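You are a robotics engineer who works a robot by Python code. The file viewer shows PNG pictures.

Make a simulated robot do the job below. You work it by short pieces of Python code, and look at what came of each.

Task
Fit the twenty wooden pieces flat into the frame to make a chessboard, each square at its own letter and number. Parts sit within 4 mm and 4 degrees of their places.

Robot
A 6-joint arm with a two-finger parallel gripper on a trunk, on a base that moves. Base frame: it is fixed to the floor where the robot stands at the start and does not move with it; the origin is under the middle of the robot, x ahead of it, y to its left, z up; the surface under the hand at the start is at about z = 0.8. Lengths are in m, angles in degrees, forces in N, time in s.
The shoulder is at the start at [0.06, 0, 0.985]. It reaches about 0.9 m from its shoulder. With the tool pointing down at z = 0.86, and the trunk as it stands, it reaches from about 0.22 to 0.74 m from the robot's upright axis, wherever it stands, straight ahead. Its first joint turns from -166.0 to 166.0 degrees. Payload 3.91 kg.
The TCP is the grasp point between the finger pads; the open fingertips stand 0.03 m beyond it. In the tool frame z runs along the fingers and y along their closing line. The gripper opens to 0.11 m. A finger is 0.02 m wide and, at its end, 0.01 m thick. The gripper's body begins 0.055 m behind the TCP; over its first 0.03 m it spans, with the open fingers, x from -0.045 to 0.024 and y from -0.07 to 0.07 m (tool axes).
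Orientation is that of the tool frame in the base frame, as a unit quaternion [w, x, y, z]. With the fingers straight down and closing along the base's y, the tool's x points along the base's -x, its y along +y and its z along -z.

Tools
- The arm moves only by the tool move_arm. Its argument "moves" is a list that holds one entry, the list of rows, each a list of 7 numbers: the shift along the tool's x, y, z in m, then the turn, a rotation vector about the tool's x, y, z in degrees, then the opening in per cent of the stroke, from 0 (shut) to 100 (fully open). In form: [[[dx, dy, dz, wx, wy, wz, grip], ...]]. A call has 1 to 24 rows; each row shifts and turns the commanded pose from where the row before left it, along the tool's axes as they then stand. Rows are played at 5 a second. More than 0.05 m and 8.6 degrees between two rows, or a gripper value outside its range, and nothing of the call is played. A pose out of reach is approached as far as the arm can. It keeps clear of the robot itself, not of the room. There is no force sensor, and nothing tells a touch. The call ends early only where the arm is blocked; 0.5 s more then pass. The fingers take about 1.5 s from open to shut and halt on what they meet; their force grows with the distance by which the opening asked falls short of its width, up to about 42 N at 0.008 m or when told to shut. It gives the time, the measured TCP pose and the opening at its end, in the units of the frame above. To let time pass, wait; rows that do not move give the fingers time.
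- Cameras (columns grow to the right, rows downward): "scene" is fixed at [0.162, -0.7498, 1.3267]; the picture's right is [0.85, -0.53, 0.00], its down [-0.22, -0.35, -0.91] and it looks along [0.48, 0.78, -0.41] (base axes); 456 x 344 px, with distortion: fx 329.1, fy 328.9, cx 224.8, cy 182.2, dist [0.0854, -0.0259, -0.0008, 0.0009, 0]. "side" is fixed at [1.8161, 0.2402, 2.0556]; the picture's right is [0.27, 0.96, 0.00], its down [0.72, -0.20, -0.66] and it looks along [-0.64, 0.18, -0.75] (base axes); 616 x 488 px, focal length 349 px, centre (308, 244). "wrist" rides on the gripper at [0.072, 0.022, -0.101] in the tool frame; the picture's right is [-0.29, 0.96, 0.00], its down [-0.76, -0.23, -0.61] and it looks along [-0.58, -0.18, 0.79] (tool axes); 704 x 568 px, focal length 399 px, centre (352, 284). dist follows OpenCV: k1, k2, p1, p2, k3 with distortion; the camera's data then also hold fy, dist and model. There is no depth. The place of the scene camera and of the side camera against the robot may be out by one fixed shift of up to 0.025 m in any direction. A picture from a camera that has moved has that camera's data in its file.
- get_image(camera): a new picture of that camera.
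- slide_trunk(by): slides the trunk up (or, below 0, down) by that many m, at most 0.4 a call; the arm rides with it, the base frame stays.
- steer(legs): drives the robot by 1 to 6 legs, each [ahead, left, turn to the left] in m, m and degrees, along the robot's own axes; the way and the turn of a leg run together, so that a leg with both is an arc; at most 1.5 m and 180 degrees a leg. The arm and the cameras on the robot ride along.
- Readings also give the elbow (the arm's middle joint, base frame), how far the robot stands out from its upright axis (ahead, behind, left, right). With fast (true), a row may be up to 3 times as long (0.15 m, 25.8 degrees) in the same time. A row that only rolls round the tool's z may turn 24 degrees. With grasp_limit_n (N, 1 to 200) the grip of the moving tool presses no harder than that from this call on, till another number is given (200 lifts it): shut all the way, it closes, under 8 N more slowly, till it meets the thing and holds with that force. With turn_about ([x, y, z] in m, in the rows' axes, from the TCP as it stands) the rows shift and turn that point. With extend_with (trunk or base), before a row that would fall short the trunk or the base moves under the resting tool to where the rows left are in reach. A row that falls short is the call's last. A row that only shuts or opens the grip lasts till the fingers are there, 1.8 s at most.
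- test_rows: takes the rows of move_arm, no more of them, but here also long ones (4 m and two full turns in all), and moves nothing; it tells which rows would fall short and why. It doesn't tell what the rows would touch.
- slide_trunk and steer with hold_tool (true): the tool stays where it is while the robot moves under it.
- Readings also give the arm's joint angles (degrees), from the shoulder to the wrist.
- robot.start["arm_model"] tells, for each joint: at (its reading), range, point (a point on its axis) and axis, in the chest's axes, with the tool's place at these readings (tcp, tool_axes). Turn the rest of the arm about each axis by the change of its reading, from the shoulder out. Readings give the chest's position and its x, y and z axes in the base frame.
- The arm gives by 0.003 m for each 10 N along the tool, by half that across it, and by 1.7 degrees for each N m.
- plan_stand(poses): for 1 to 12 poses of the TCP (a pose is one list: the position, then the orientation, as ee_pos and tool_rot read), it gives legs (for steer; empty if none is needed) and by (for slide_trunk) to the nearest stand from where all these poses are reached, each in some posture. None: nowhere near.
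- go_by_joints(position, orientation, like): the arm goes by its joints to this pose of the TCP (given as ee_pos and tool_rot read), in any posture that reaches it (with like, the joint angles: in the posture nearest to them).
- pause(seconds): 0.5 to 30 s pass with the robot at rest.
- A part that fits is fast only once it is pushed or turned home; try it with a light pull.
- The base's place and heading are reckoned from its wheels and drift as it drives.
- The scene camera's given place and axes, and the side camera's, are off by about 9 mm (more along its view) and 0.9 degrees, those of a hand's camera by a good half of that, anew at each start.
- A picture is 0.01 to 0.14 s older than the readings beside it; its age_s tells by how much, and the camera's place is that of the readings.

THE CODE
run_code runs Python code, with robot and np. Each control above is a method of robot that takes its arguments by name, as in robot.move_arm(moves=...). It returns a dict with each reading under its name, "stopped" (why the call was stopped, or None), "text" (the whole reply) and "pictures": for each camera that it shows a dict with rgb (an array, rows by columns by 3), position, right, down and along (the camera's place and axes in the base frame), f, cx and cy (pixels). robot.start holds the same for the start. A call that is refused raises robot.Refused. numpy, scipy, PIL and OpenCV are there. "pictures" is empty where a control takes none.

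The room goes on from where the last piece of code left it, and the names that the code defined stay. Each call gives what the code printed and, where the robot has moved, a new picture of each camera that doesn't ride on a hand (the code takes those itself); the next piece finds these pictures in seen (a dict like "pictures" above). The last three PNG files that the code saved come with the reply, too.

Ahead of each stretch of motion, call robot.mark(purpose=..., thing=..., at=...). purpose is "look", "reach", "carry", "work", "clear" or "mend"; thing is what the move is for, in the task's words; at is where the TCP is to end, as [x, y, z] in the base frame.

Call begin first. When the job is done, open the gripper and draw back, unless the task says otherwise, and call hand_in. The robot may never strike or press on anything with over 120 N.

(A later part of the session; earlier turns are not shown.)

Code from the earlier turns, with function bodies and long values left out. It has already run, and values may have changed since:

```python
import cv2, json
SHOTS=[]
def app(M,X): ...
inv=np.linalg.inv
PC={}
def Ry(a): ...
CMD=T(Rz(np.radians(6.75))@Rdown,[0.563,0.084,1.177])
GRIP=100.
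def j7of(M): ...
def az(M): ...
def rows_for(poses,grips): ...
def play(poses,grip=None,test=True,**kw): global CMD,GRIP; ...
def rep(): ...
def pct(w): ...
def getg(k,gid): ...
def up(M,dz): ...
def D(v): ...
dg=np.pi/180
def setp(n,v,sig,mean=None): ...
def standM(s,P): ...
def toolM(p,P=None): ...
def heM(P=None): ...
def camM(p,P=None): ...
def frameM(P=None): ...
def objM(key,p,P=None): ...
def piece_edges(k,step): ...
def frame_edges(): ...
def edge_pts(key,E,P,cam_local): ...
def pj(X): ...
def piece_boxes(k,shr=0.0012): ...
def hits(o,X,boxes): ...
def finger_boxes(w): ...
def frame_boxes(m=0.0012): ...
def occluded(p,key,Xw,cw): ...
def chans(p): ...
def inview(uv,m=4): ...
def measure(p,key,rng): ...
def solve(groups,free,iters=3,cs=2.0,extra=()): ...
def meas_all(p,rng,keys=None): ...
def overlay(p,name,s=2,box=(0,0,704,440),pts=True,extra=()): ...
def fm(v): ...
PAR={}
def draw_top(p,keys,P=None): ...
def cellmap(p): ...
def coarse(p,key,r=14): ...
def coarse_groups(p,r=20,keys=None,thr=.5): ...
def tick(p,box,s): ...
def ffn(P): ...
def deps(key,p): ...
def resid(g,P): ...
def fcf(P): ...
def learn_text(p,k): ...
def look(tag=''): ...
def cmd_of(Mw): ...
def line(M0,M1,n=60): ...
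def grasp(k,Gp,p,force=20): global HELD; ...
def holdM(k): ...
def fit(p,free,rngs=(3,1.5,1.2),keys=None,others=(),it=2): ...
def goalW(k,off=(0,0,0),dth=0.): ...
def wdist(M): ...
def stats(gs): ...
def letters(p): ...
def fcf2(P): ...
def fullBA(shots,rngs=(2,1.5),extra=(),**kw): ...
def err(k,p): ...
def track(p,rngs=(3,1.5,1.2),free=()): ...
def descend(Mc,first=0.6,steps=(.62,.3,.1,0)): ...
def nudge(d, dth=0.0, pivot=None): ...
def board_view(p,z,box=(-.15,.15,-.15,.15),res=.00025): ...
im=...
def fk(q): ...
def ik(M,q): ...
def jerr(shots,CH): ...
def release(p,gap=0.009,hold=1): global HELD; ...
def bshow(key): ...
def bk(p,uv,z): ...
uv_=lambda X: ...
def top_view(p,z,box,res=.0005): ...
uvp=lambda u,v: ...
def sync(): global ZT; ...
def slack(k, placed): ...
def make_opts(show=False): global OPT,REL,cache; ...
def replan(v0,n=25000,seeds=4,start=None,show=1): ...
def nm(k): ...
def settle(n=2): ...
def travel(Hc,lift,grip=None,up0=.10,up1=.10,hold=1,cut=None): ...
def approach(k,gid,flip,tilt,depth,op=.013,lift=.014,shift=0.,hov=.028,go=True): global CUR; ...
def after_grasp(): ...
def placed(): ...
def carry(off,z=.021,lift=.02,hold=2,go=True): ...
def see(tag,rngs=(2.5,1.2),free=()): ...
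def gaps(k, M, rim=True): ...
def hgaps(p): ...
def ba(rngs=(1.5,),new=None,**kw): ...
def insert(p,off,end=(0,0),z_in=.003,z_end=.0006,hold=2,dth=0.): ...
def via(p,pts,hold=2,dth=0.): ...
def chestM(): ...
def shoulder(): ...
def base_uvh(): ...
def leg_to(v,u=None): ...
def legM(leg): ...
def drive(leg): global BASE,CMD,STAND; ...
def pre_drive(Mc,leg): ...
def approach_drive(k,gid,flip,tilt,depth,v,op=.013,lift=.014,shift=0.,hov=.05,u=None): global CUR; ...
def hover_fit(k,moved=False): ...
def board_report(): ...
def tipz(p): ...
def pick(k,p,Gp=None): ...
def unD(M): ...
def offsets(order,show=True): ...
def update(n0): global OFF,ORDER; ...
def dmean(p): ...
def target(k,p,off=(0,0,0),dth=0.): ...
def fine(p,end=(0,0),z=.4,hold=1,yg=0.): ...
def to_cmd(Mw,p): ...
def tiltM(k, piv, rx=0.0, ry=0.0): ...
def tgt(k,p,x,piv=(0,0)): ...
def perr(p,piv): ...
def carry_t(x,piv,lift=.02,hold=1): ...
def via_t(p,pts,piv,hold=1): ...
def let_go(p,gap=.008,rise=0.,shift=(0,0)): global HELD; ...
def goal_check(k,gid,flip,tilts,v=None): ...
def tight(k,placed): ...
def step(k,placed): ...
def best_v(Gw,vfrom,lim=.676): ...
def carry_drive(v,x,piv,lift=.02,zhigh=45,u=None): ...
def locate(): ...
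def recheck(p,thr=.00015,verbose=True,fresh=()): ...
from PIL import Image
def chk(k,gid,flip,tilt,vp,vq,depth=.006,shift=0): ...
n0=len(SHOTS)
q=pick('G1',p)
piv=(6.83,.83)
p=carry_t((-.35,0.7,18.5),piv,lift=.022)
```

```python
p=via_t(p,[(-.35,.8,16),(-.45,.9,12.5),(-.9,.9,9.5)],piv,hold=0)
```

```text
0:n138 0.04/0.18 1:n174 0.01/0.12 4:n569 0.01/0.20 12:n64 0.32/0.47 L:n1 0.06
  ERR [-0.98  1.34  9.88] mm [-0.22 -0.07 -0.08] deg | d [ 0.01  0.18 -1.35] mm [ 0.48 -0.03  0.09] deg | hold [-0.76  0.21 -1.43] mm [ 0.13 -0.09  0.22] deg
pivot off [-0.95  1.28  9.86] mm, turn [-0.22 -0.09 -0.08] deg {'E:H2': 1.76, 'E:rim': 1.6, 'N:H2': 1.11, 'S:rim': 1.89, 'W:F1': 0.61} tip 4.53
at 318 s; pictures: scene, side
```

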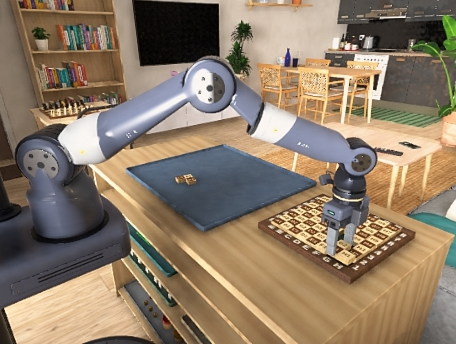

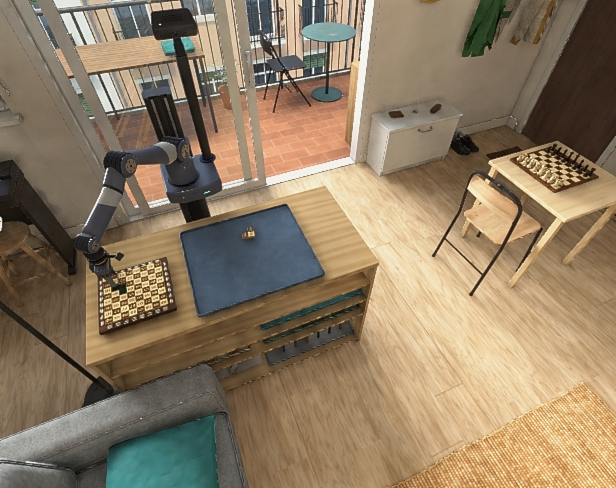

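```python
p=via_t(p,[(-.8,.7,5.5),(-.4,-.1,2.4),(-.1,-.9,.6)],piv)
```

```text
0:n118 0.06/0.16 1:n186 0.01/0.10 4:n551 0.01/0.20 12:n61 0.32/0.48
  ERR [-0.37 -0.38  1.39] mm [-0.18 -0.05 -0.03] deg | d [ 0.25  0.52 -1.93] mm [ 0.56 -0.05  0.09] deg | hold [-0.75  0.21 -1.45] mm [ 0.14 -0.1   0.22] deg
pivot off [-0.36 -0.44  1.4 ] mm, turn [-0.19 -0.05 -0.04] deg {'E:H2': 1.19, 'E:rim': 1.01, 'N:H2': 2.82, 'S:rim': 0.2, 'W:F1': 1.18} tip -3.9
at 319 s; pictures: scene, side
```

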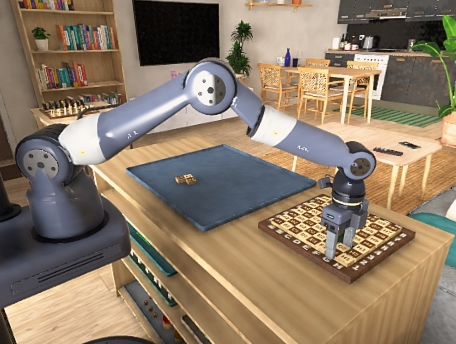

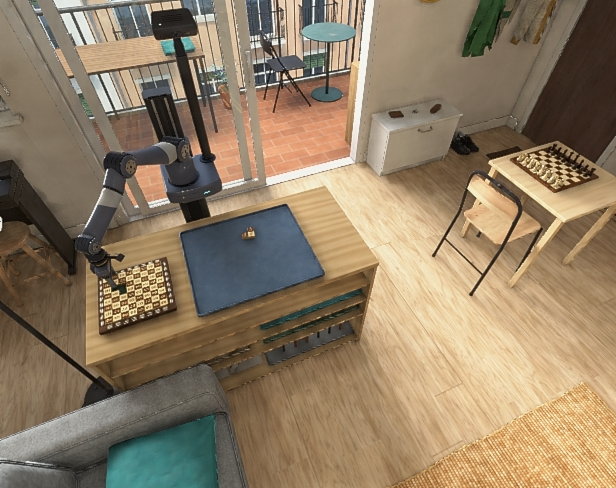

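```python
q=let_go(p,.0125,rise=-.001,shift=(0,-.15))
_=ba(new=SHOTS[n0:],quiet=True); n0=len(SHOTS)
for k in ('G1','H2','G5','F6','D5','F1'): print(bshow(PC[k]['key']),gaps(k,inv(frameM())@objM(PC[k]['key'],None)))
print('F3 at nominal',gaps('F3',inv(frameM())@goalW('F3')))
overlay(q,'z1.png')
```

```text
0:n129 0.05/0.16 1:n187 -0.01/0.12 4:n544 0.04/0.22 12:n56 0.25/0.37 L:n1 0.11
  d [-0.14  0.15 -1.52] mm [0.34 0.31 0.11] deg
bG1123 x -0.28 y -0.33 th -0.06 z 0.03 tilt 0.01 0.01 {'E:H2': 1.1, 'E:rim': 0.94, 'N:H2': 2.71, 'S:rim': 0.29, 'W:F1': 1.26}
bG1123 x -0.28 y -0.32 th -0.06 z 0.02 tilt 0.01 0.01 {'E:H2': 1.12, 'E:rim': 0.96, 'N:H2': 2.75, 'S:rim': 0.33, 'W:F1': 1.26}
bH2117 x 0.28 y 1.84 th 0.04 z -0.09 tilt -0.00 0.01 {'E:rim': 0.39, 'N:G5': 0.2, 'S:G1': 2.75, 'W:G1': 1.12}
bG5112 x 0.20 y 1.42 th 0.05 z -0.01 tilt -0.00 -0.02 {'E:H5': 1.13, 'E:rim': 0.47, 'N:F6': -0.06, 'N:H5': -0.17, 'S:H2': 0.2, 'W:F6': 0.73}
bF6_111_238 x -0.12 y 0.71 th 0.31 z 0.01 tilt -0.00 -0.00 {'E:G5': 0.72, 'E:H5': 1.4, 'N:E7': 0.67, 'N:G8': -0.04, 'S:G5': -0.06, 'W:D5': 0.46, 'W:E7': 1.31}
bD5_82_189 x 0.32 y -0.94 th 0.71 z -0.03 tilt -0.00 -0.00 {'E:F6': 0.45, 'N:B7': 0.46, 'N:E7': 1.91, 'S:B4': 0.47, 'S:F1': 0.18, 'W:B4': 1.29, 'W:C3': 1.58}
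bF143 x -0.99 y -0.72 th -0.18 z -0.02 tilt 0.01 0.01 {'E:G1': 1.27, 'N:D5': 0.15, 'S:C1': 0.53, 'S:rim': -0.11, 'W:C1': 0.02, 'W:C3': 0.18}
F3 at nominal {'E:G5': 0.8, 'E:H2': 0.86, 'N:F6': 1.18, 'N:G5': 2.0, 'S:F1': 1.3, 'S:G1': 0.89, 'W:D5': -0.36}
at 320 s; pictures: scene, side, z1.png
```

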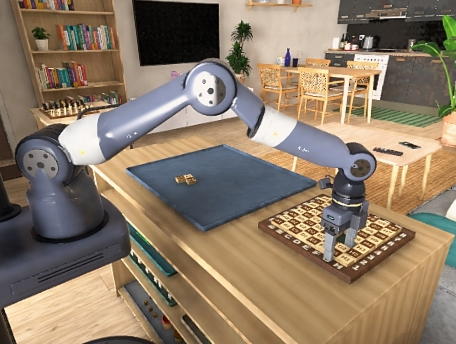

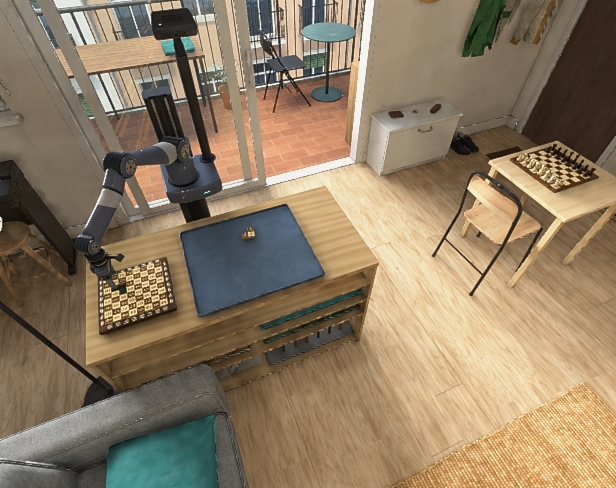

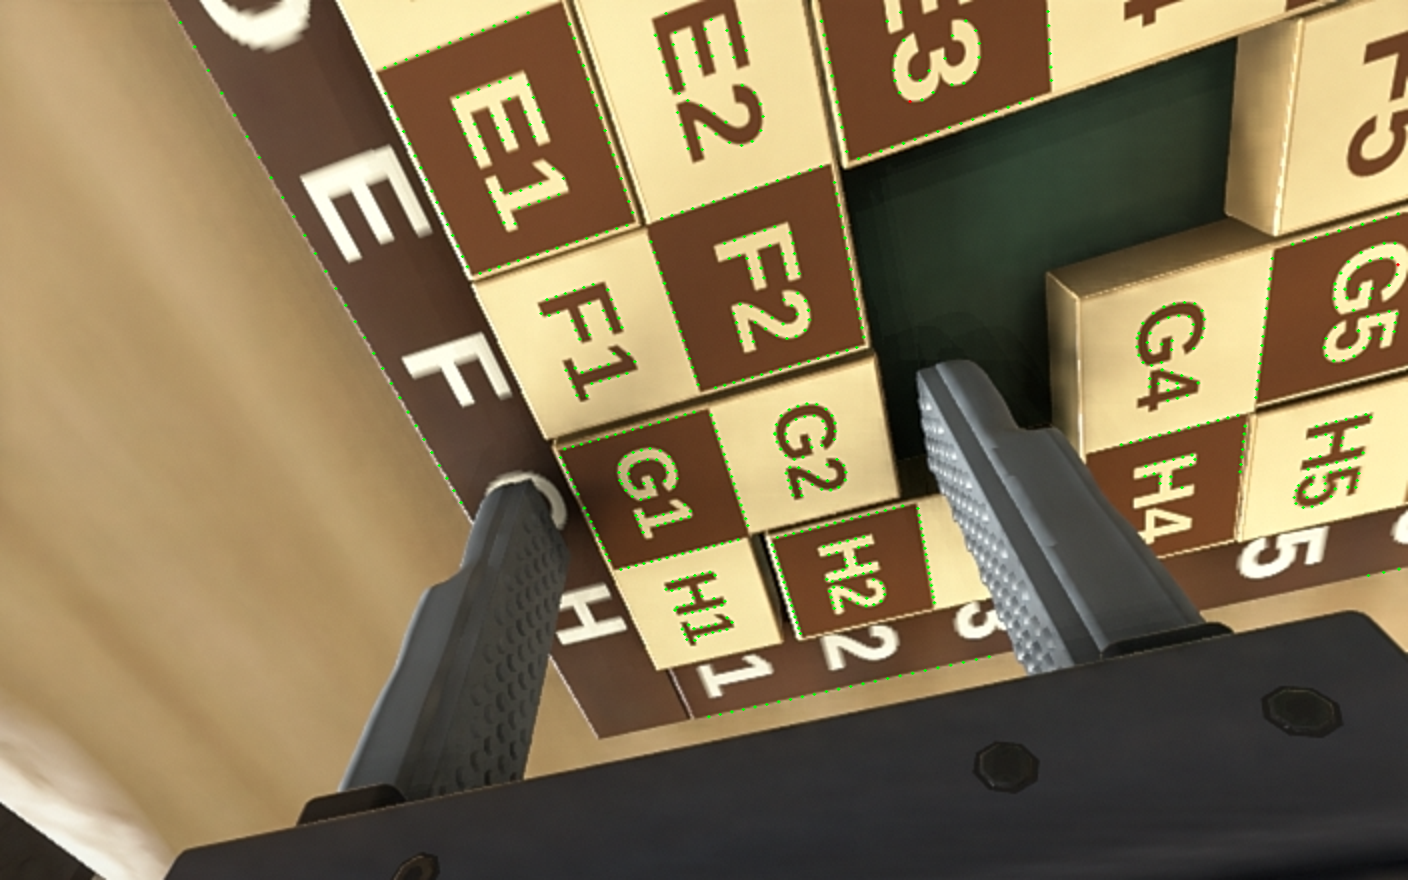

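```python
p=approach('F3','NS@6',1,0,.0064,lift=.014,shift=.004)
overlay(p,'z1.png')
```

```text
finger room: rail 0.1138 pieces []
place wrist 0.668 pick wrist 0.493
rows 20 max wrist 0.635 lowest tip 0.842 j7 36
t 324.3 ee [0.6323, 0.2802, 0.8767] ee-cmd mm [ 2.2 -1.8  4.8] rot [-0.05  0.06 -0.34] grip 0.0727 j [-24.8, 51.0, 0.0, 80.6, 0.0, 48.6, 36.2] chest [0.1475, 0.0208, 1.0749]
0:n32 -0.28/0.41 1:n80 -0.04/0.14 2:n29 -0.02/0.15 3:n32 -0.05/0.13
0:n32 -0.31/0.46 1:n80 -0.05/0.13 2:n30 -0.00/0.14 3:n32 -0.02/0.10
text 136 d [ 0.    0.   -1.72] mm [ 0.1  0.  -0. ] deg piece moved [ 0.02 -1.3  -0.11]
at 324 s; pictures: scene, side, z1.png
```

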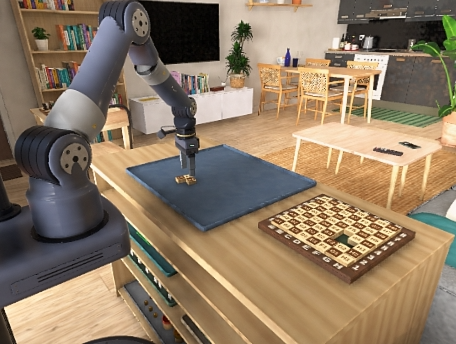

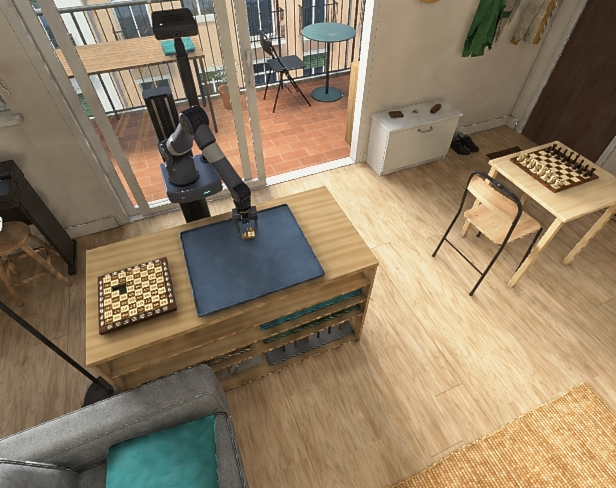

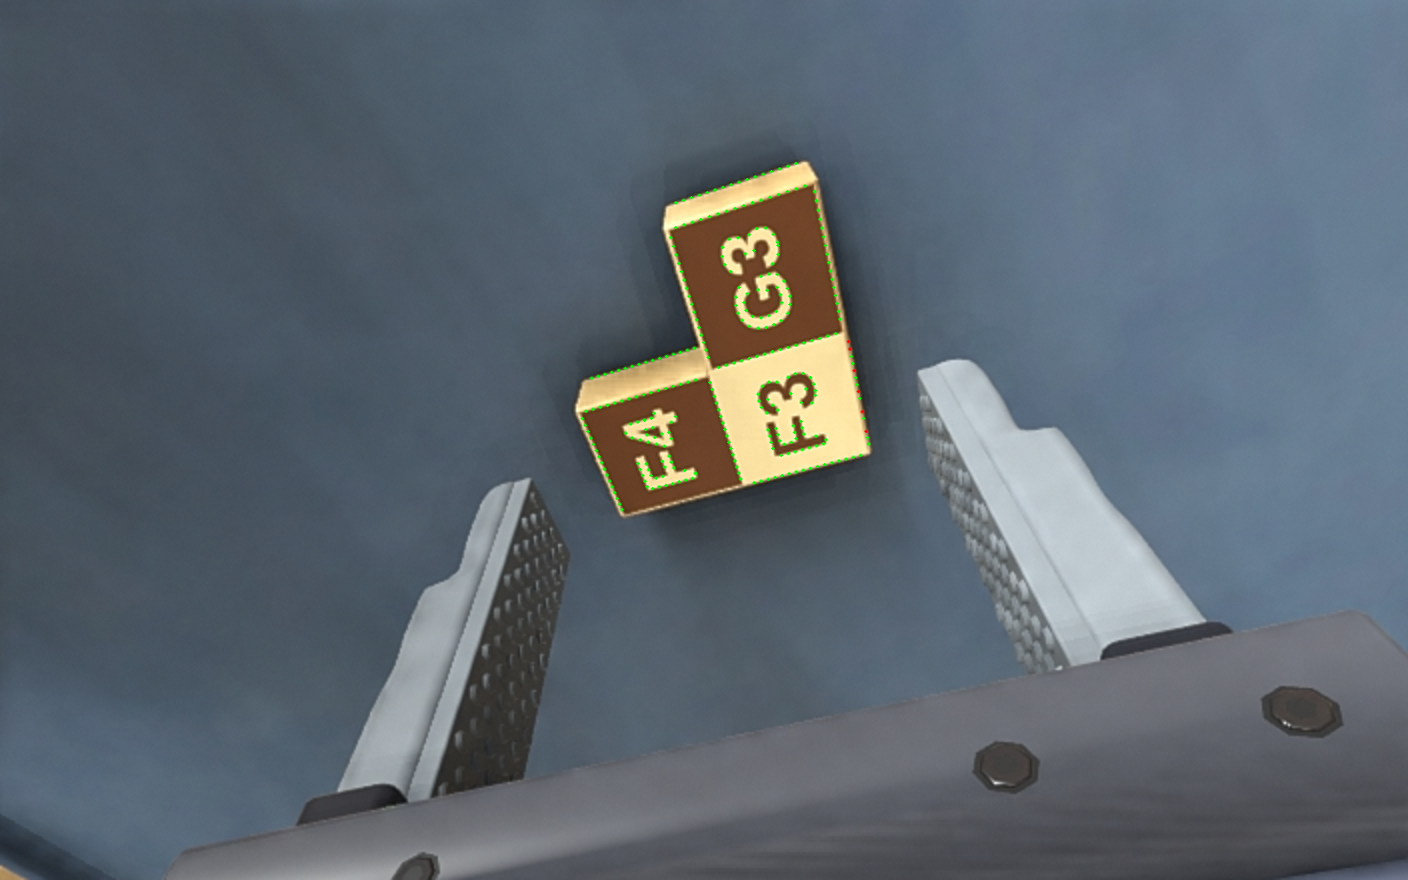

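```python
q=pick('F3',p)
print('tip in piece',(app(inv(objM(PC['F3']['key'],q))@toolM(q),[[0,0,.03]])*1e3).round(2))
piv=(5.01,3)
p=carry_t((2.1,0.0,18.5,0,6),piv,lift=.022)
overlay(p,'z1.png')
```

```text
correction in tool axes [-0.11 -1.31 28.95] mm [-0.06 -0.    0.11] deg
0:n32 -0.29/0.42 1:n67 -0.05/0.15 2:n16 0.02/0.06 4:n136 -0.01/0.20
grip 0.0586 hold [ 0.07 -0.02 -0.93] mm [-0.23 -0.07  0.15] deg d [0. 0. 0.] mm [0. 0. 0.] deg
tip in piece [[-6.06  5.06 -5.45]]
rows 19 max wrist 0.654 lowest tip 0.840 j7 -122
t 331.0 ee [0.7958, -0.2848, 0.8744] ee-cmd mm [-2.4 -3.6  4.3] rot [-0.07  0.24 -0.7 ] grip 0.0586 j [32.4, 73.8, 0.0, 33.1, -5.4, 70.2, -120.2] chest [0.1487, 0.019, 1.0752]
0:n275 -0.01/0.23 1:n411 0.05/0.20 4:n1181 0.02/0.24 12:n92 -0.12/0.27 L:n1 0.22
  ERR [ 0.98 -0.51 21.79] mm [-0.07 -6.02 -0.27] deg | d [ 0.88  0.28 -0.67] mm [-0.33 -0.16  0.18] deg | hold [-0.05 -0.09 -0.88] mm [ 0.01 -0.25  0.07] deg
pivot off [ 2.72 -0.42 19.28] mm, turn [-0.07 -6.02 -0.27] deg {'E:G5': -1.9, 'E:H2': -1.52, 'N:F6': 1.61, 'N:G5': 2.56, 'S:F1': 0.85, 'S:G1': 0.24, 'W:D5': 2.21} 14.66
at 331 s; pictures: scene, side, z1.png
```

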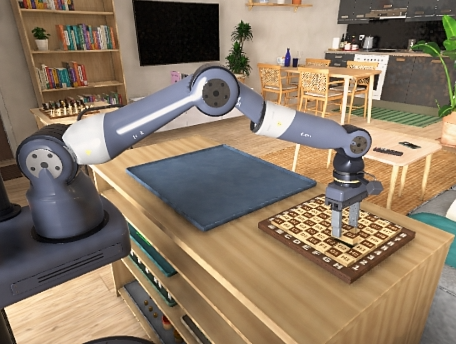

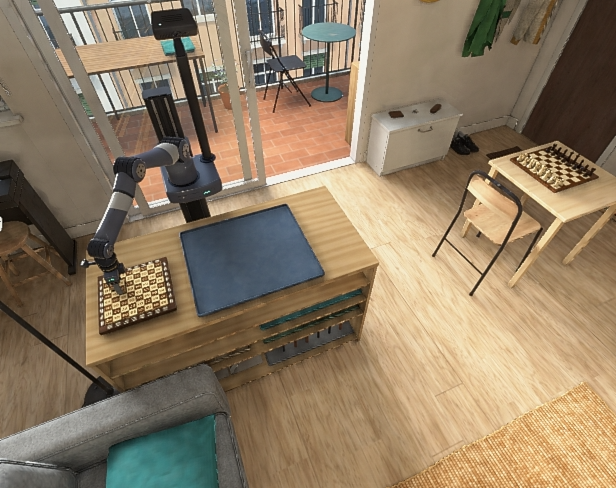

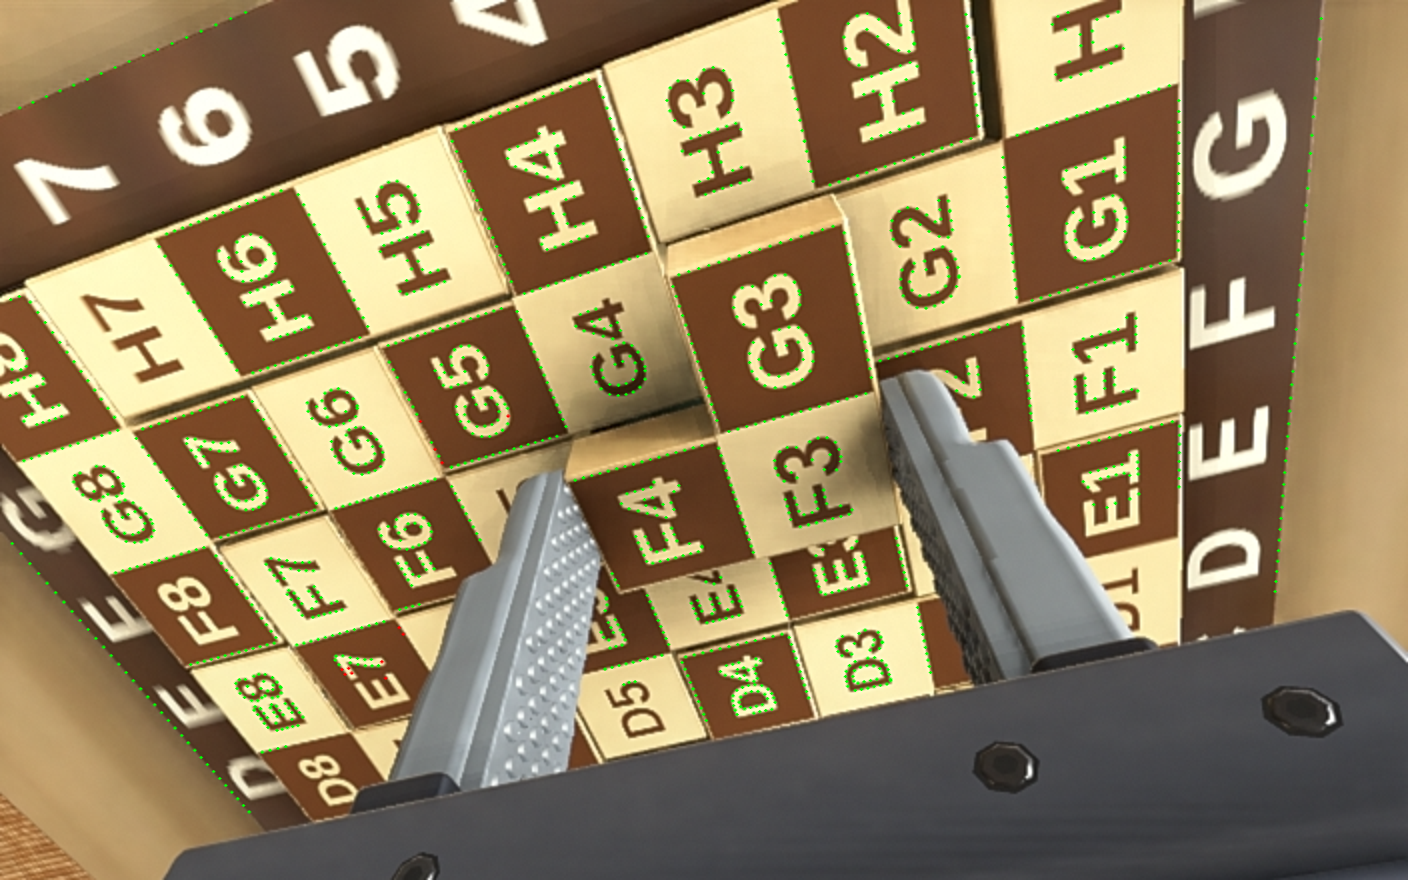

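```python
p=via_t(p,[(2.0,.05,16,0,6),(1.9,.05,13.3,0,6),(.9,.05,13.1,0,6),(-.3,.05,13.0,0,6),(-1.3,.05,13.0,0,6)],piv)
overlay(p,'z1.png')
```

```text
0:n275 -0.05/0.24 1:n418 0.06/0.24 4:n1090 0.01/0.28 12:n78 -0.08/0.27 L:n1 0.30
  ERR [-3.67  0.73 15.42] mm [-0.14 -6.17  0.17] deg | d [-0.09 -0.51 -0.44] mm [-0.38  0.01 -0.04] deg | hold [-0.04 -0.09 -0.86] mm [ 0.01 -0.29  0.07] deg
moved E7 0.32 mm: [-1.11  0.59  0.5 ] -> [-1.    0.18  1.52]
moved C3 0.66 mm: [-0.48 -0.97 -0.22] -> [-1.15 -1.07 -0.03]
moved B4 0.52 mm: [-0.65 -1.36  0.26] -> [-1.16 -1.28  0.01]
moved D5 2.20 mm: [ 0.32 -0.94  0.71] -> [-1.75 -0.9   0.21]
0:n286 -0.01/0.21 1:n418 0.04/0.19 4:n1133 0.01/0.23 12:n77 -0.17/0.37 L:n1 0.24
pivot off [-1.93  0.62 12.96] mm, turn [-0.17 -6.05  0.18] deg {'E:G5': 2.92, 'E:H2': 3.06, 'N:F6': 0.55, 'N:G5': 1.21, 'S:F1': 1.91, 'S:G1': 1.61, 'W:D5': 0.31} tip 8.24
at 332 s; pictures: scene, side, z1.png
```

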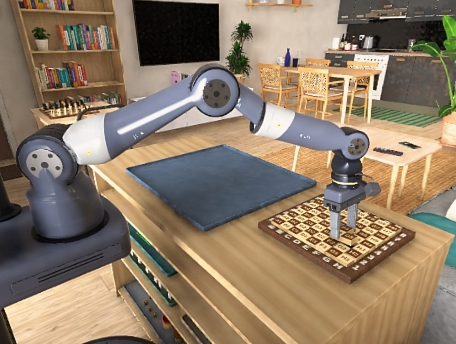

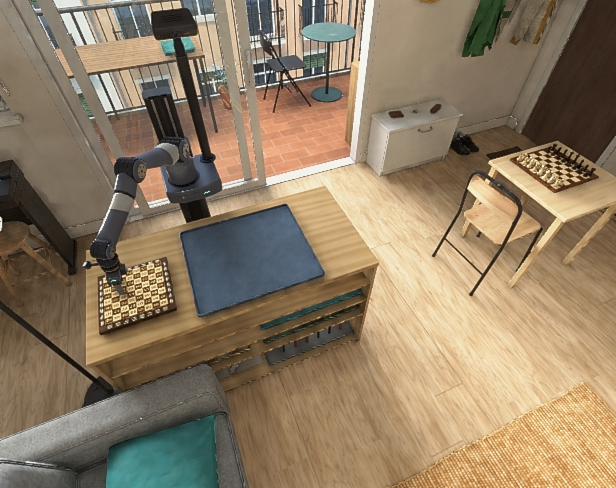

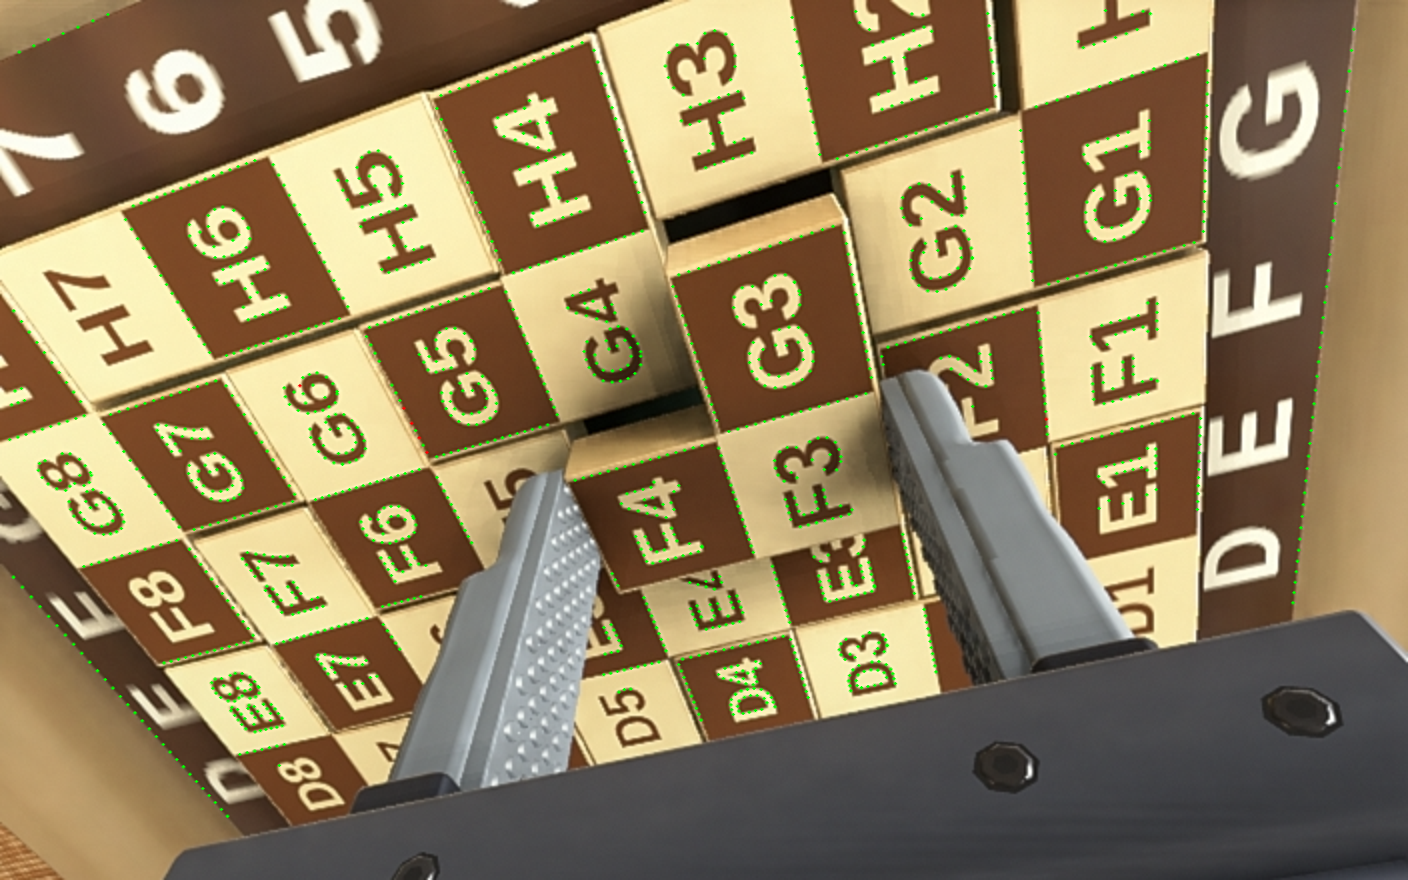

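```python
p=via_t(p,[(-1.1,.1,12.8,0,4.5),(-.9,.1,12.4,0,3),(-.8,.1,11.8,0,1.2),(-.7,.1,10.7,0,0),(-.7,.1,8.4,0,0),(-.7,.1,6.6,0,0)],piv)
overlay(p,'z1.png')
```

```text
0:n284 -0.02/0.21 1:n392 0.06/0.21 4:n1122 0.02/0.23 12:n65 -0.20/0.33 L:n1 0.28
  ERR [-1.06  0.72  6.28] mm [0.12 0.01 0.2 ] deg | d [-0.06 -0.73 -0.21] mm [-0.24 -0.09 -0.2 ] deg | hold [-0.06 -0.08 -0.9 ] mm [ 0.05 -0.27  0.08] deg
pivot off [-1.08  0.66  6.29] mm, turn [ 0.11 -0.    0.21] deg {'E:G5': 1.9, 'E:H2': 1.85, 'N:F6': 0.51, 'N:G5': 1.15, 'S:F1': 1.96, 'S:G1': 1.66, 'W:D5': 1.19} tip 0.71
at 334 s; pictures: scene, side, z1.png
```

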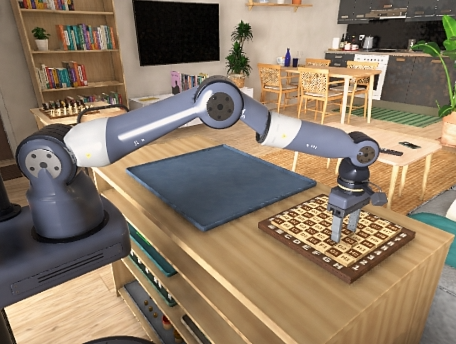

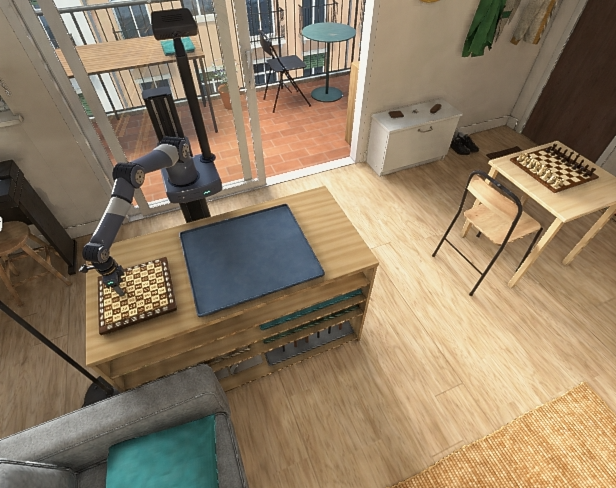

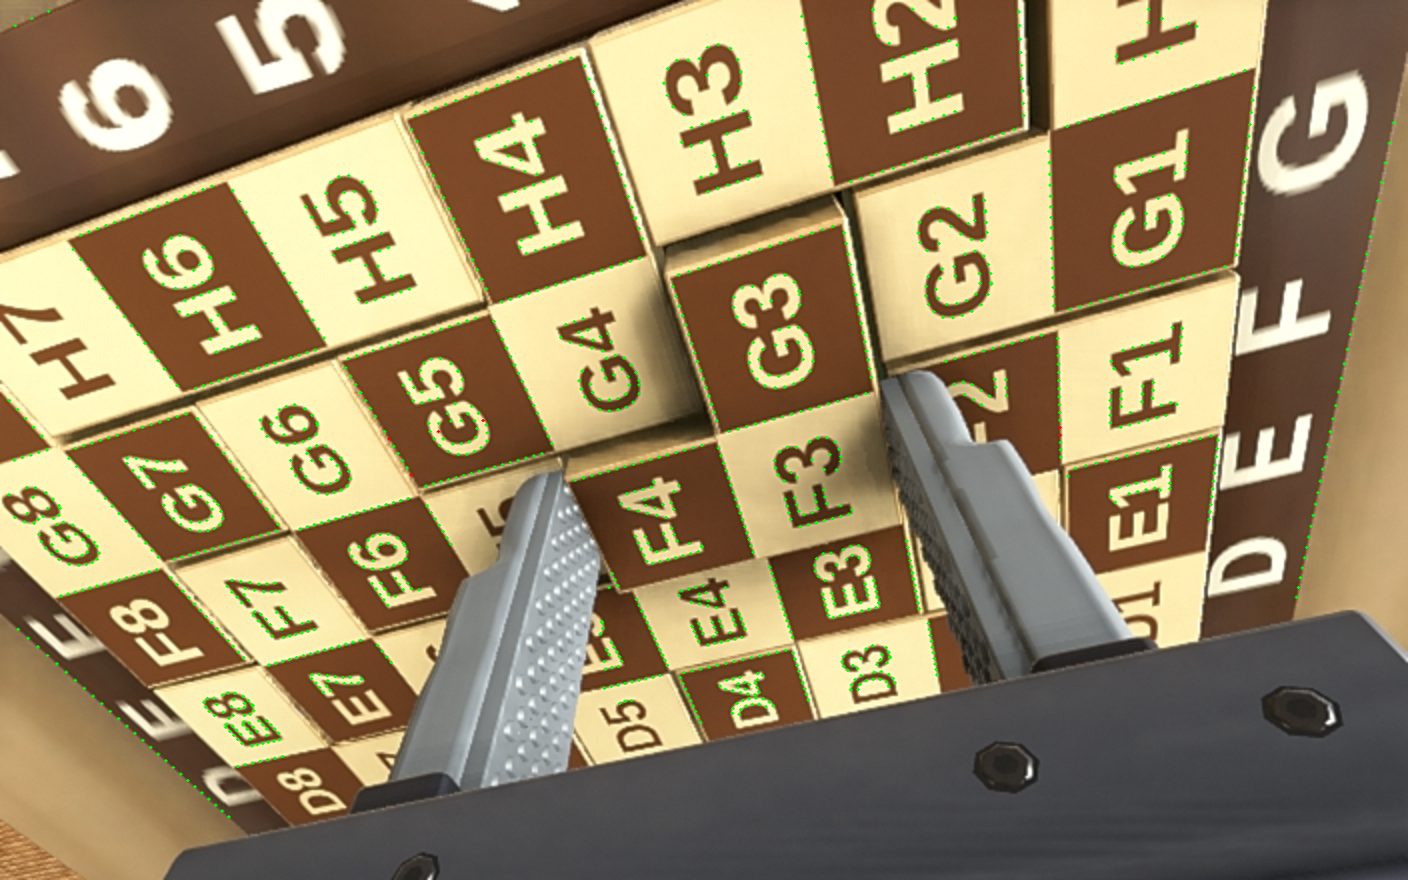

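```python
q=let_go(p,.008,rise=.0005,shift=(.2,-.3))
overlay(q,'z1.png')
```

```text
0:n277 0.04/0.21 1:n432 0.06/0.21 4:n1123 0.05/0.23 12:n63 -0.16/0.31 L:n1 0.29
  d [ 0.14 -0.87 -0.62] mm [-0.32 -0.11  0.29] deg
bF3129 x -0.54 y 0.80 th 0.04 z 0.02 tilt -0.02 -0.04 {'E:G5': 1.35, 'E:H2': 1.38, 'N:F6': 0.4, 'N:G5': 1.2, 'S:F1': 2.08, 'S:G1': 1.69, 'W:D5': 1.65}
flat: bF3129 x -0.55 y 0.80 th 0.04 z 0.00 tilt -0.00 -0.00
at 335 s; pictures: scene, side, z1.png
```

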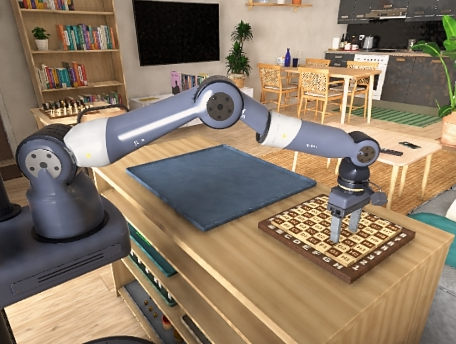

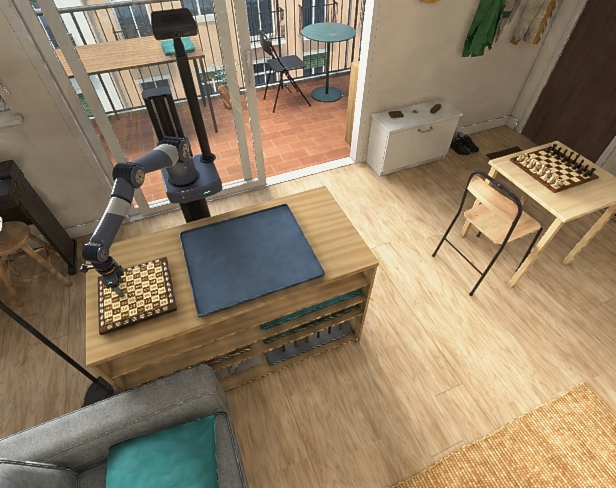

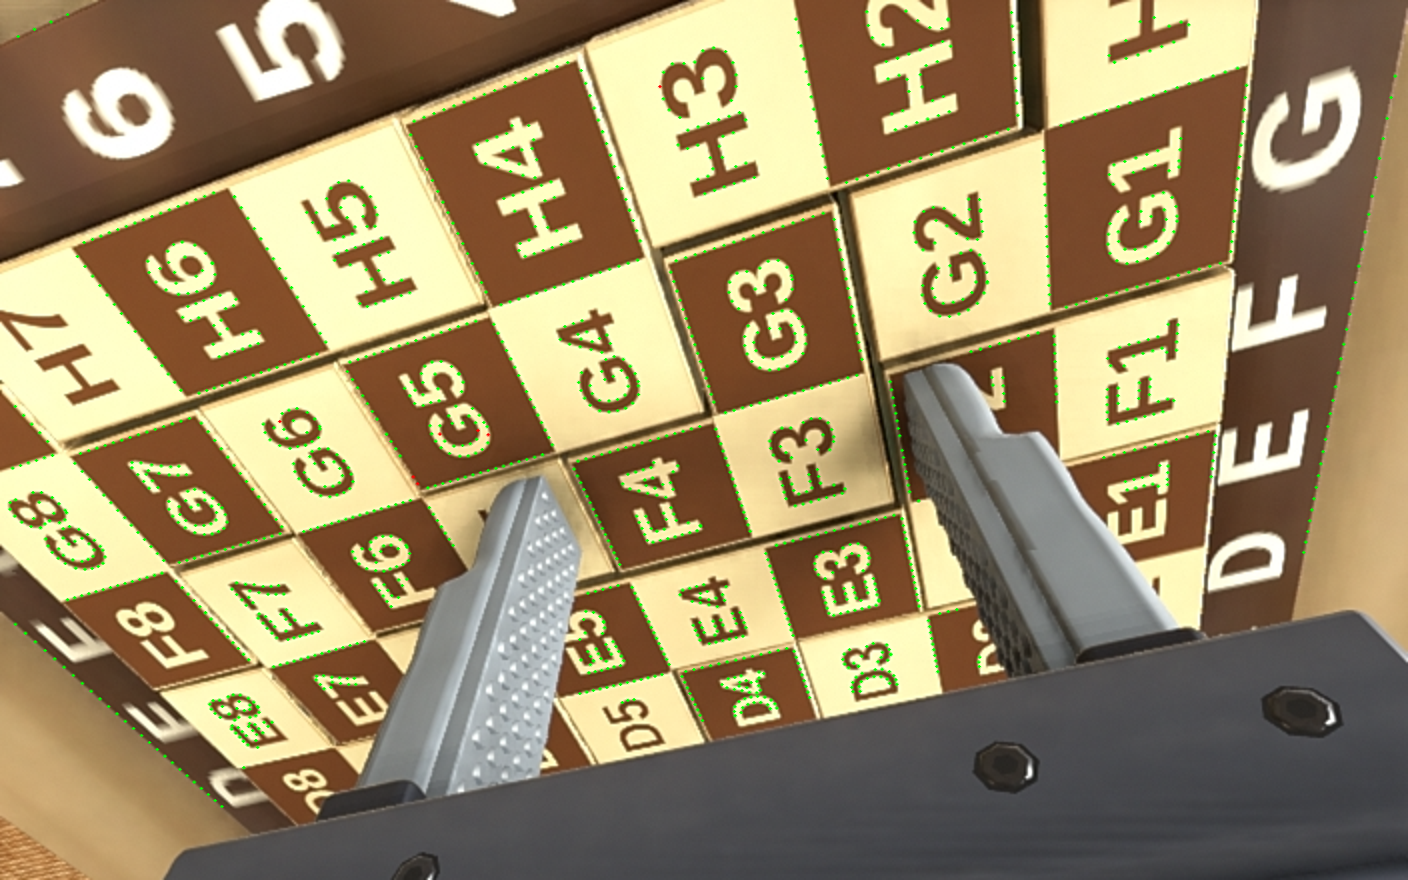

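```python
Cc=inv(toolM(q))@camM(q); F=frameM()
Xb=app(F,[[x,y,0] for x in np.linspace(-.12,.12,9) for y in np.linspace(-.12,.12,9)])
res=[]
for dx in (0,.02,.04,.06):
  for dy in (-.03,-.06,-.09,-.12):
    for dz in (.14,.17,.2):
      for ry in (0,8,14):
        Tw=toolM(q).copy(); Tw[:3,3]+=F[:3,:3]@[dx,dy,dz]; Tw[:3,:3]=Tw[:3,:3]@Ry(np.radians(ry))
        uv=pj(app(inv(Tw@Cc),Xb)); ok=(uv[:,0]>5)&(uv[:,0]<699)&(uv[:,1]>5)&(uv[:,1]<430-uv[:,0]*.19-8)
        fin=pj(app(inv(Cc),[[.01,-.055,.03],[.01,.055,.03],[-.01,-.055,.03],[-.01,.055,.03]]))
        w=wdist(cmd_of(Tw))
        if w<.668: res.append((-int(ok.sum()),round(np.linalg.norm([dx,dy,dz]),3),dx,dy,dz,ry,round(w,3),uv.min(0).round(),uv.max(0).round()))
res.sort(key=lambda r:r[:2])
for r in res[:14]: print(r)
print(fin.round())
```

```text
(-81, np.float64(0.154), 0.02, -0.06, 0.14, 0, np.float64(0.645), array([41., 20.]), array([447., 367.]))
(-81, np.float64(0.157), 0.04, -0.06, 0.14, 0, np.float64(0.657), array([62., 57.]), array([450., 378.]))
(-81, np.float64(0.168), 0.02, -0.09, 0.14, 0, np.float64(0.622), array([ 6., 38.]), array([415., 372.]))
(-81, np.float64(0.173), 0, -0.03, 0.17, 8, np.float64(0.647), array([112.,  13.]), array([479., 361.]))
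(-81, np.float64(0.18), 0, -0.06, 0.17, 8, np.float64(0.623), array([79., 30.]), array([447., 367.]))
(-81, np.float64(0.181), 0.02, -0.06, 0.17, 0, np.float64(0.651), array([66., 15.]), array([441., 345.]))
(-81, np.float64(0.185), 0.04, -0.06, 0.17, 0, np.float64(0.663), array([84., 50.]), array([444., 357.]))
(-81, np.float64(0.192), 0, -0.09, 0.17, 8, np.float64(0.599), array([47., 45.]), array([416., 373.]))
(-81, np.float64(0.193), 0.02, -0.09, 0.17, 0, np.float64(0.629), array([33., 32.]), array([411., 351.]))
(-81, np.float64(0.196), 0.04, -0.09, 0.17, 0, np.float64(0.641), array([52., 65.]), array([415., 363.]))
(-81, np.float64(0.201), 0.06, -0.09, 0.17, 0, np.float64(0.655), array([70., 95.]), array([419., 373.]))
(-81, np.float64(0.202), 0, -0.03, 0.2, 8, np.float64(0.654), array([132.,  17.]), array([472., 343.]))
(-81, np.float64(0.202), 0, -0.03, 0.2, 14, np.float64(0.643), array([152.,  55.]), array([479., 370.]))
(-81, np.float64(0.203), 0.02, -0.03, 0.2, 8, np.float64(0.665), array([146.,  48.]), array([475., 357.]))
[[223. 249.]
 [509. 170.]
 [246. 288.]
 [512. 219.]]
at 335 s; pictures: none, as the robot has not moved
```

```python
Tw=toolM(q).copy(); Tw[:3,3]+=F[:3,:3]@[.012,-.04,.19]; Tw[:3,:3]=Tw[:3,:3]@Ry(np.radians(8))
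Hc=cmd_of(Tw); C0=CMD.copy(); dd=unD(inv(C0)@Hc); dt=Hc[:3,3]-C0[:3,3]
poses=[]
for sz,sh in ((.04,0),(.16,.03),(.36,.2),(.58,.48),(.79,.75),(.94,.93),(1,1)):
    M=C0@D(np.r_[0,0,0,dd[3:]*sh]); M[:3,3]=C0[:3,3]+dt*[sh,sh,sz]; poses.append(M)
print([round(wdist(M),3) for M in poses])
robot.mark(purpose='clear',thing='finished chessboard',at=Hc[:3,3].tolist())
play(poses,[GRIP,100,100,100,100,100,100]); rep()
p=look('final')
Image.fromarray(p['rgb']).resize((1408,1136),Image.LANCZOS).save('f1.png')
```

```text
[np.float64(0.666), np.float64(0.665), np.float64(0.66), np.float64(0.654), np.float64(0.651), np.float64(0.65), np.float64(0.65)]
t 336.7 ee [0.7592, -0.3032, 1.051] ee-cmd mm [-1.5 -4.   4. ] rot [-0.01  0.48 -0.5 ] grip 0.1101 j [34.7, 57.8, 0.0, 33.8, -6.6, 84.5, -123.8] chest [0.1485, 0.0191, 1.0752]
at 337 s; pictures: scene, side, f1.png
```

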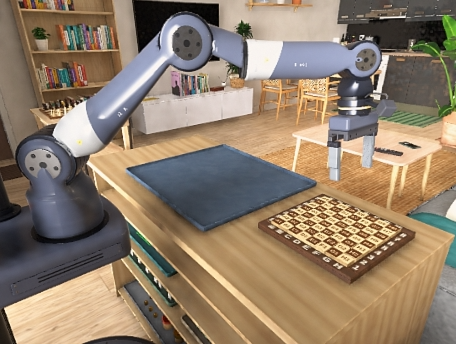

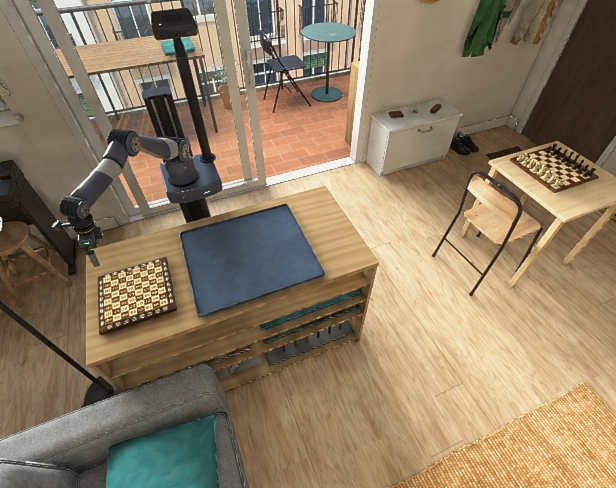

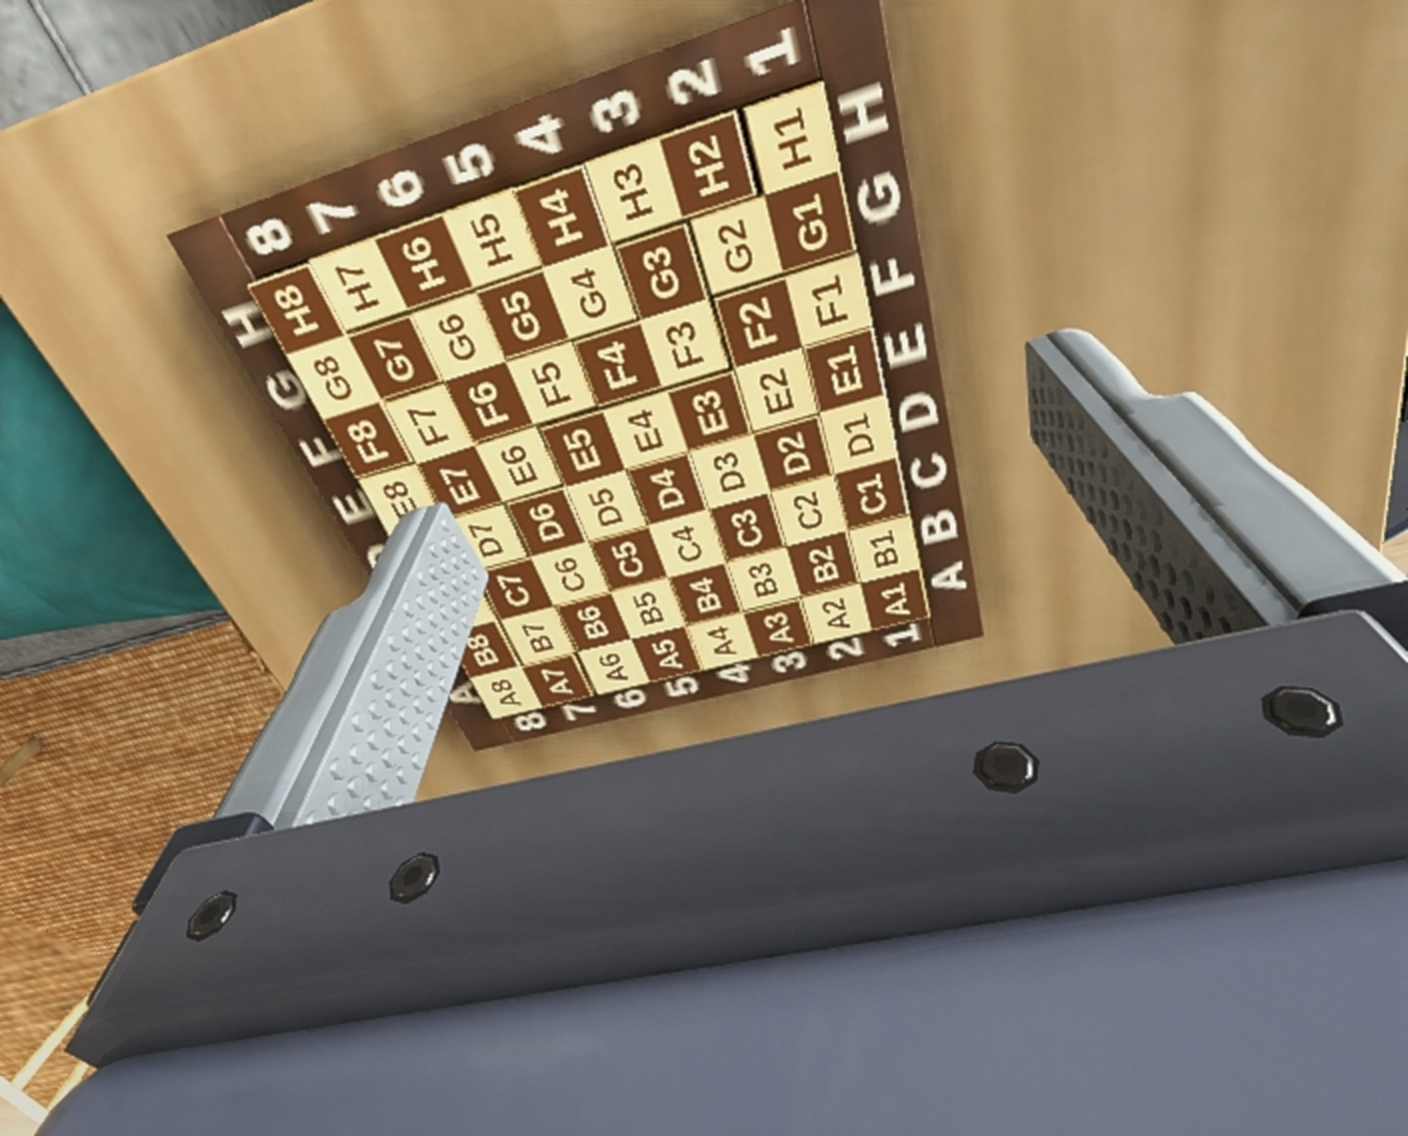

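```python
p['near']=True
try:
    print(track(p,(4,2.5,1.5,1.2),[])); recheck(p)
except Exception as e: print('track',e)
rows=[(k,np.hypot(*PAR[c['key']][:2])*1e3,PAR[c['key']][2]/dg) for k,c in PC.items()]
print([(k,round(a,1),round(b,1)) for k,a,b in rows]); print('states',{c['state'] for c in PC.values()},'max off %.2f mm, max turn %.2f deg'%(max(r[1] for r in rows),max(abs(r[2]) for r in rows)))
im=board_view(p,0.,box=(-.15,.15,-.15,.15),res=.0003).copy()
for i in range(9):
    for j in range(9):
        cv2.circle(im,(int(round((.03+.03*i)/.0003)),int(round((.03+.03*j)/.0003))),3,(0,255,0),-1)
Image.fromarray(im).save('f2.png')
```

```text
track operands could not be broadcast together with shapes (1248,2) (4,4) 
[('A1', np.float64(0.8), np.float64(-0.1)), ('G1', np.float64(0.4), np.float64(-0.1)), ('B7', np.float64(1.5), np.float64(-0.2)), ('E7', np.float64(1.0), np.float64(1.5)), ('C1', np.float64(0.7), np.float64(-0.3)), ('A3', np.float64(1.1), np.float64(-0.1)), ('B2', np.float64(1.0), np.float64(0.1)), ('C3', np.float64(1.6), np.float64(-0.0)), ('B4', np.float64(1.7), np.float64(0.0)), ('H5', np.float64(1.0), np.float64(0.1)), ('F3', np.float64(1.0), np.float64(0.0)), ('D7', np.float64(1.0), np.float64(-0.2)), ('A7', np.float64(0.7), np.float64(-0.0)), ('A5', np.float64(1.6), np.float64(0.0)), ('F1', np.float64(1.2), np.float64(-0.2)), ('G5', np.float64(1.4), np.float64(0.0)), ('F6', np.float64(0.7), np.float64(0.3)), ('G8', np.float64(0.6), np.float64(-0.1)), ('D5', np.float64(2.0), np.float64(0.2)), ('H2', np.float64(1.9), np.float64(0.0))]
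states {'board'} max off 1.97 mm, max turn 1.52 deg
Traceback (most recent call last):
  File "code145", line 7, in <module>
    im=board_view(p,0.,box=(-.15,.15,-.15,.15),res=.0003).copy()
       ~~~~~~~~~~^^^^^^^^^^^^^^^^^^^^^^^^^^^^^^^^^^^^^^^^
  File "code22", line 10, in board_view
    Xc=app(inv(camM(p))@frameM(),np.c_[X.ravel(),Y.ravel(),np.full(X.size,z)]); bad=Xc[:,2]<.02; Xc[bad,2]=1; uv=pj(Xc); uv[bad]=-99
                                                                                                                 ~~^^^^
ValueError: operands could not be broadcast together with shapes (1000000,2) (4,4)
at 337 s; pictures: none, as the robot has not moved
```

```python
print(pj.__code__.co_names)
best=None
for c in ((352,284),(351.5,283.5)):
    C0=np.array(c,float); gs=SHOTS[-2]['g']; r=np.concatenate([g['fn'](PAR) for g in gs]) if 'fn' in gs[0] else None
    s=np.sqrt(np.mean(r**2)); print(c,s)
    if best is None or s<best[0]: best=(s,c)
C0=np.array(best[1],float)
print(track(p,(4,2.5,1.5,1.2),[])); recheck(p)
rows=[(k,float(np.hypot(*PAR[c['key']][:2])*1e3),float(PAR[c['key']][2]/dg)) for k,c in PC.items()]
print([(k,round(a,1),round(b,1)) for k,a,b in rows]); print('max off %.2f mm, max turn %.2f deg'%(max(r[1] for r in rows),max(abs(r[2]) for r in rows)))
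im=board_view(p,0.,box=(-.15,.15,-.15,.15),res=.0003).copy()
for i in range(9):
    for j in range(9):
        cv2.circle(im,(int(round((.03+.03*i)/.0003)),int(round((.03+.03*j)/.0003))),3,(0,255,0),-1)
Image.fromarray(im).save('f2.png')
```

```text
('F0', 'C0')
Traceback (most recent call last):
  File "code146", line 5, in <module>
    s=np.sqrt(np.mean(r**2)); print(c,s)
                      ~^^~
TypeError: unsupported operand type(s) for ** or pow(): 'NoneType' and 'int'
at 337 s; pictures: none, as the robot has not moved
```

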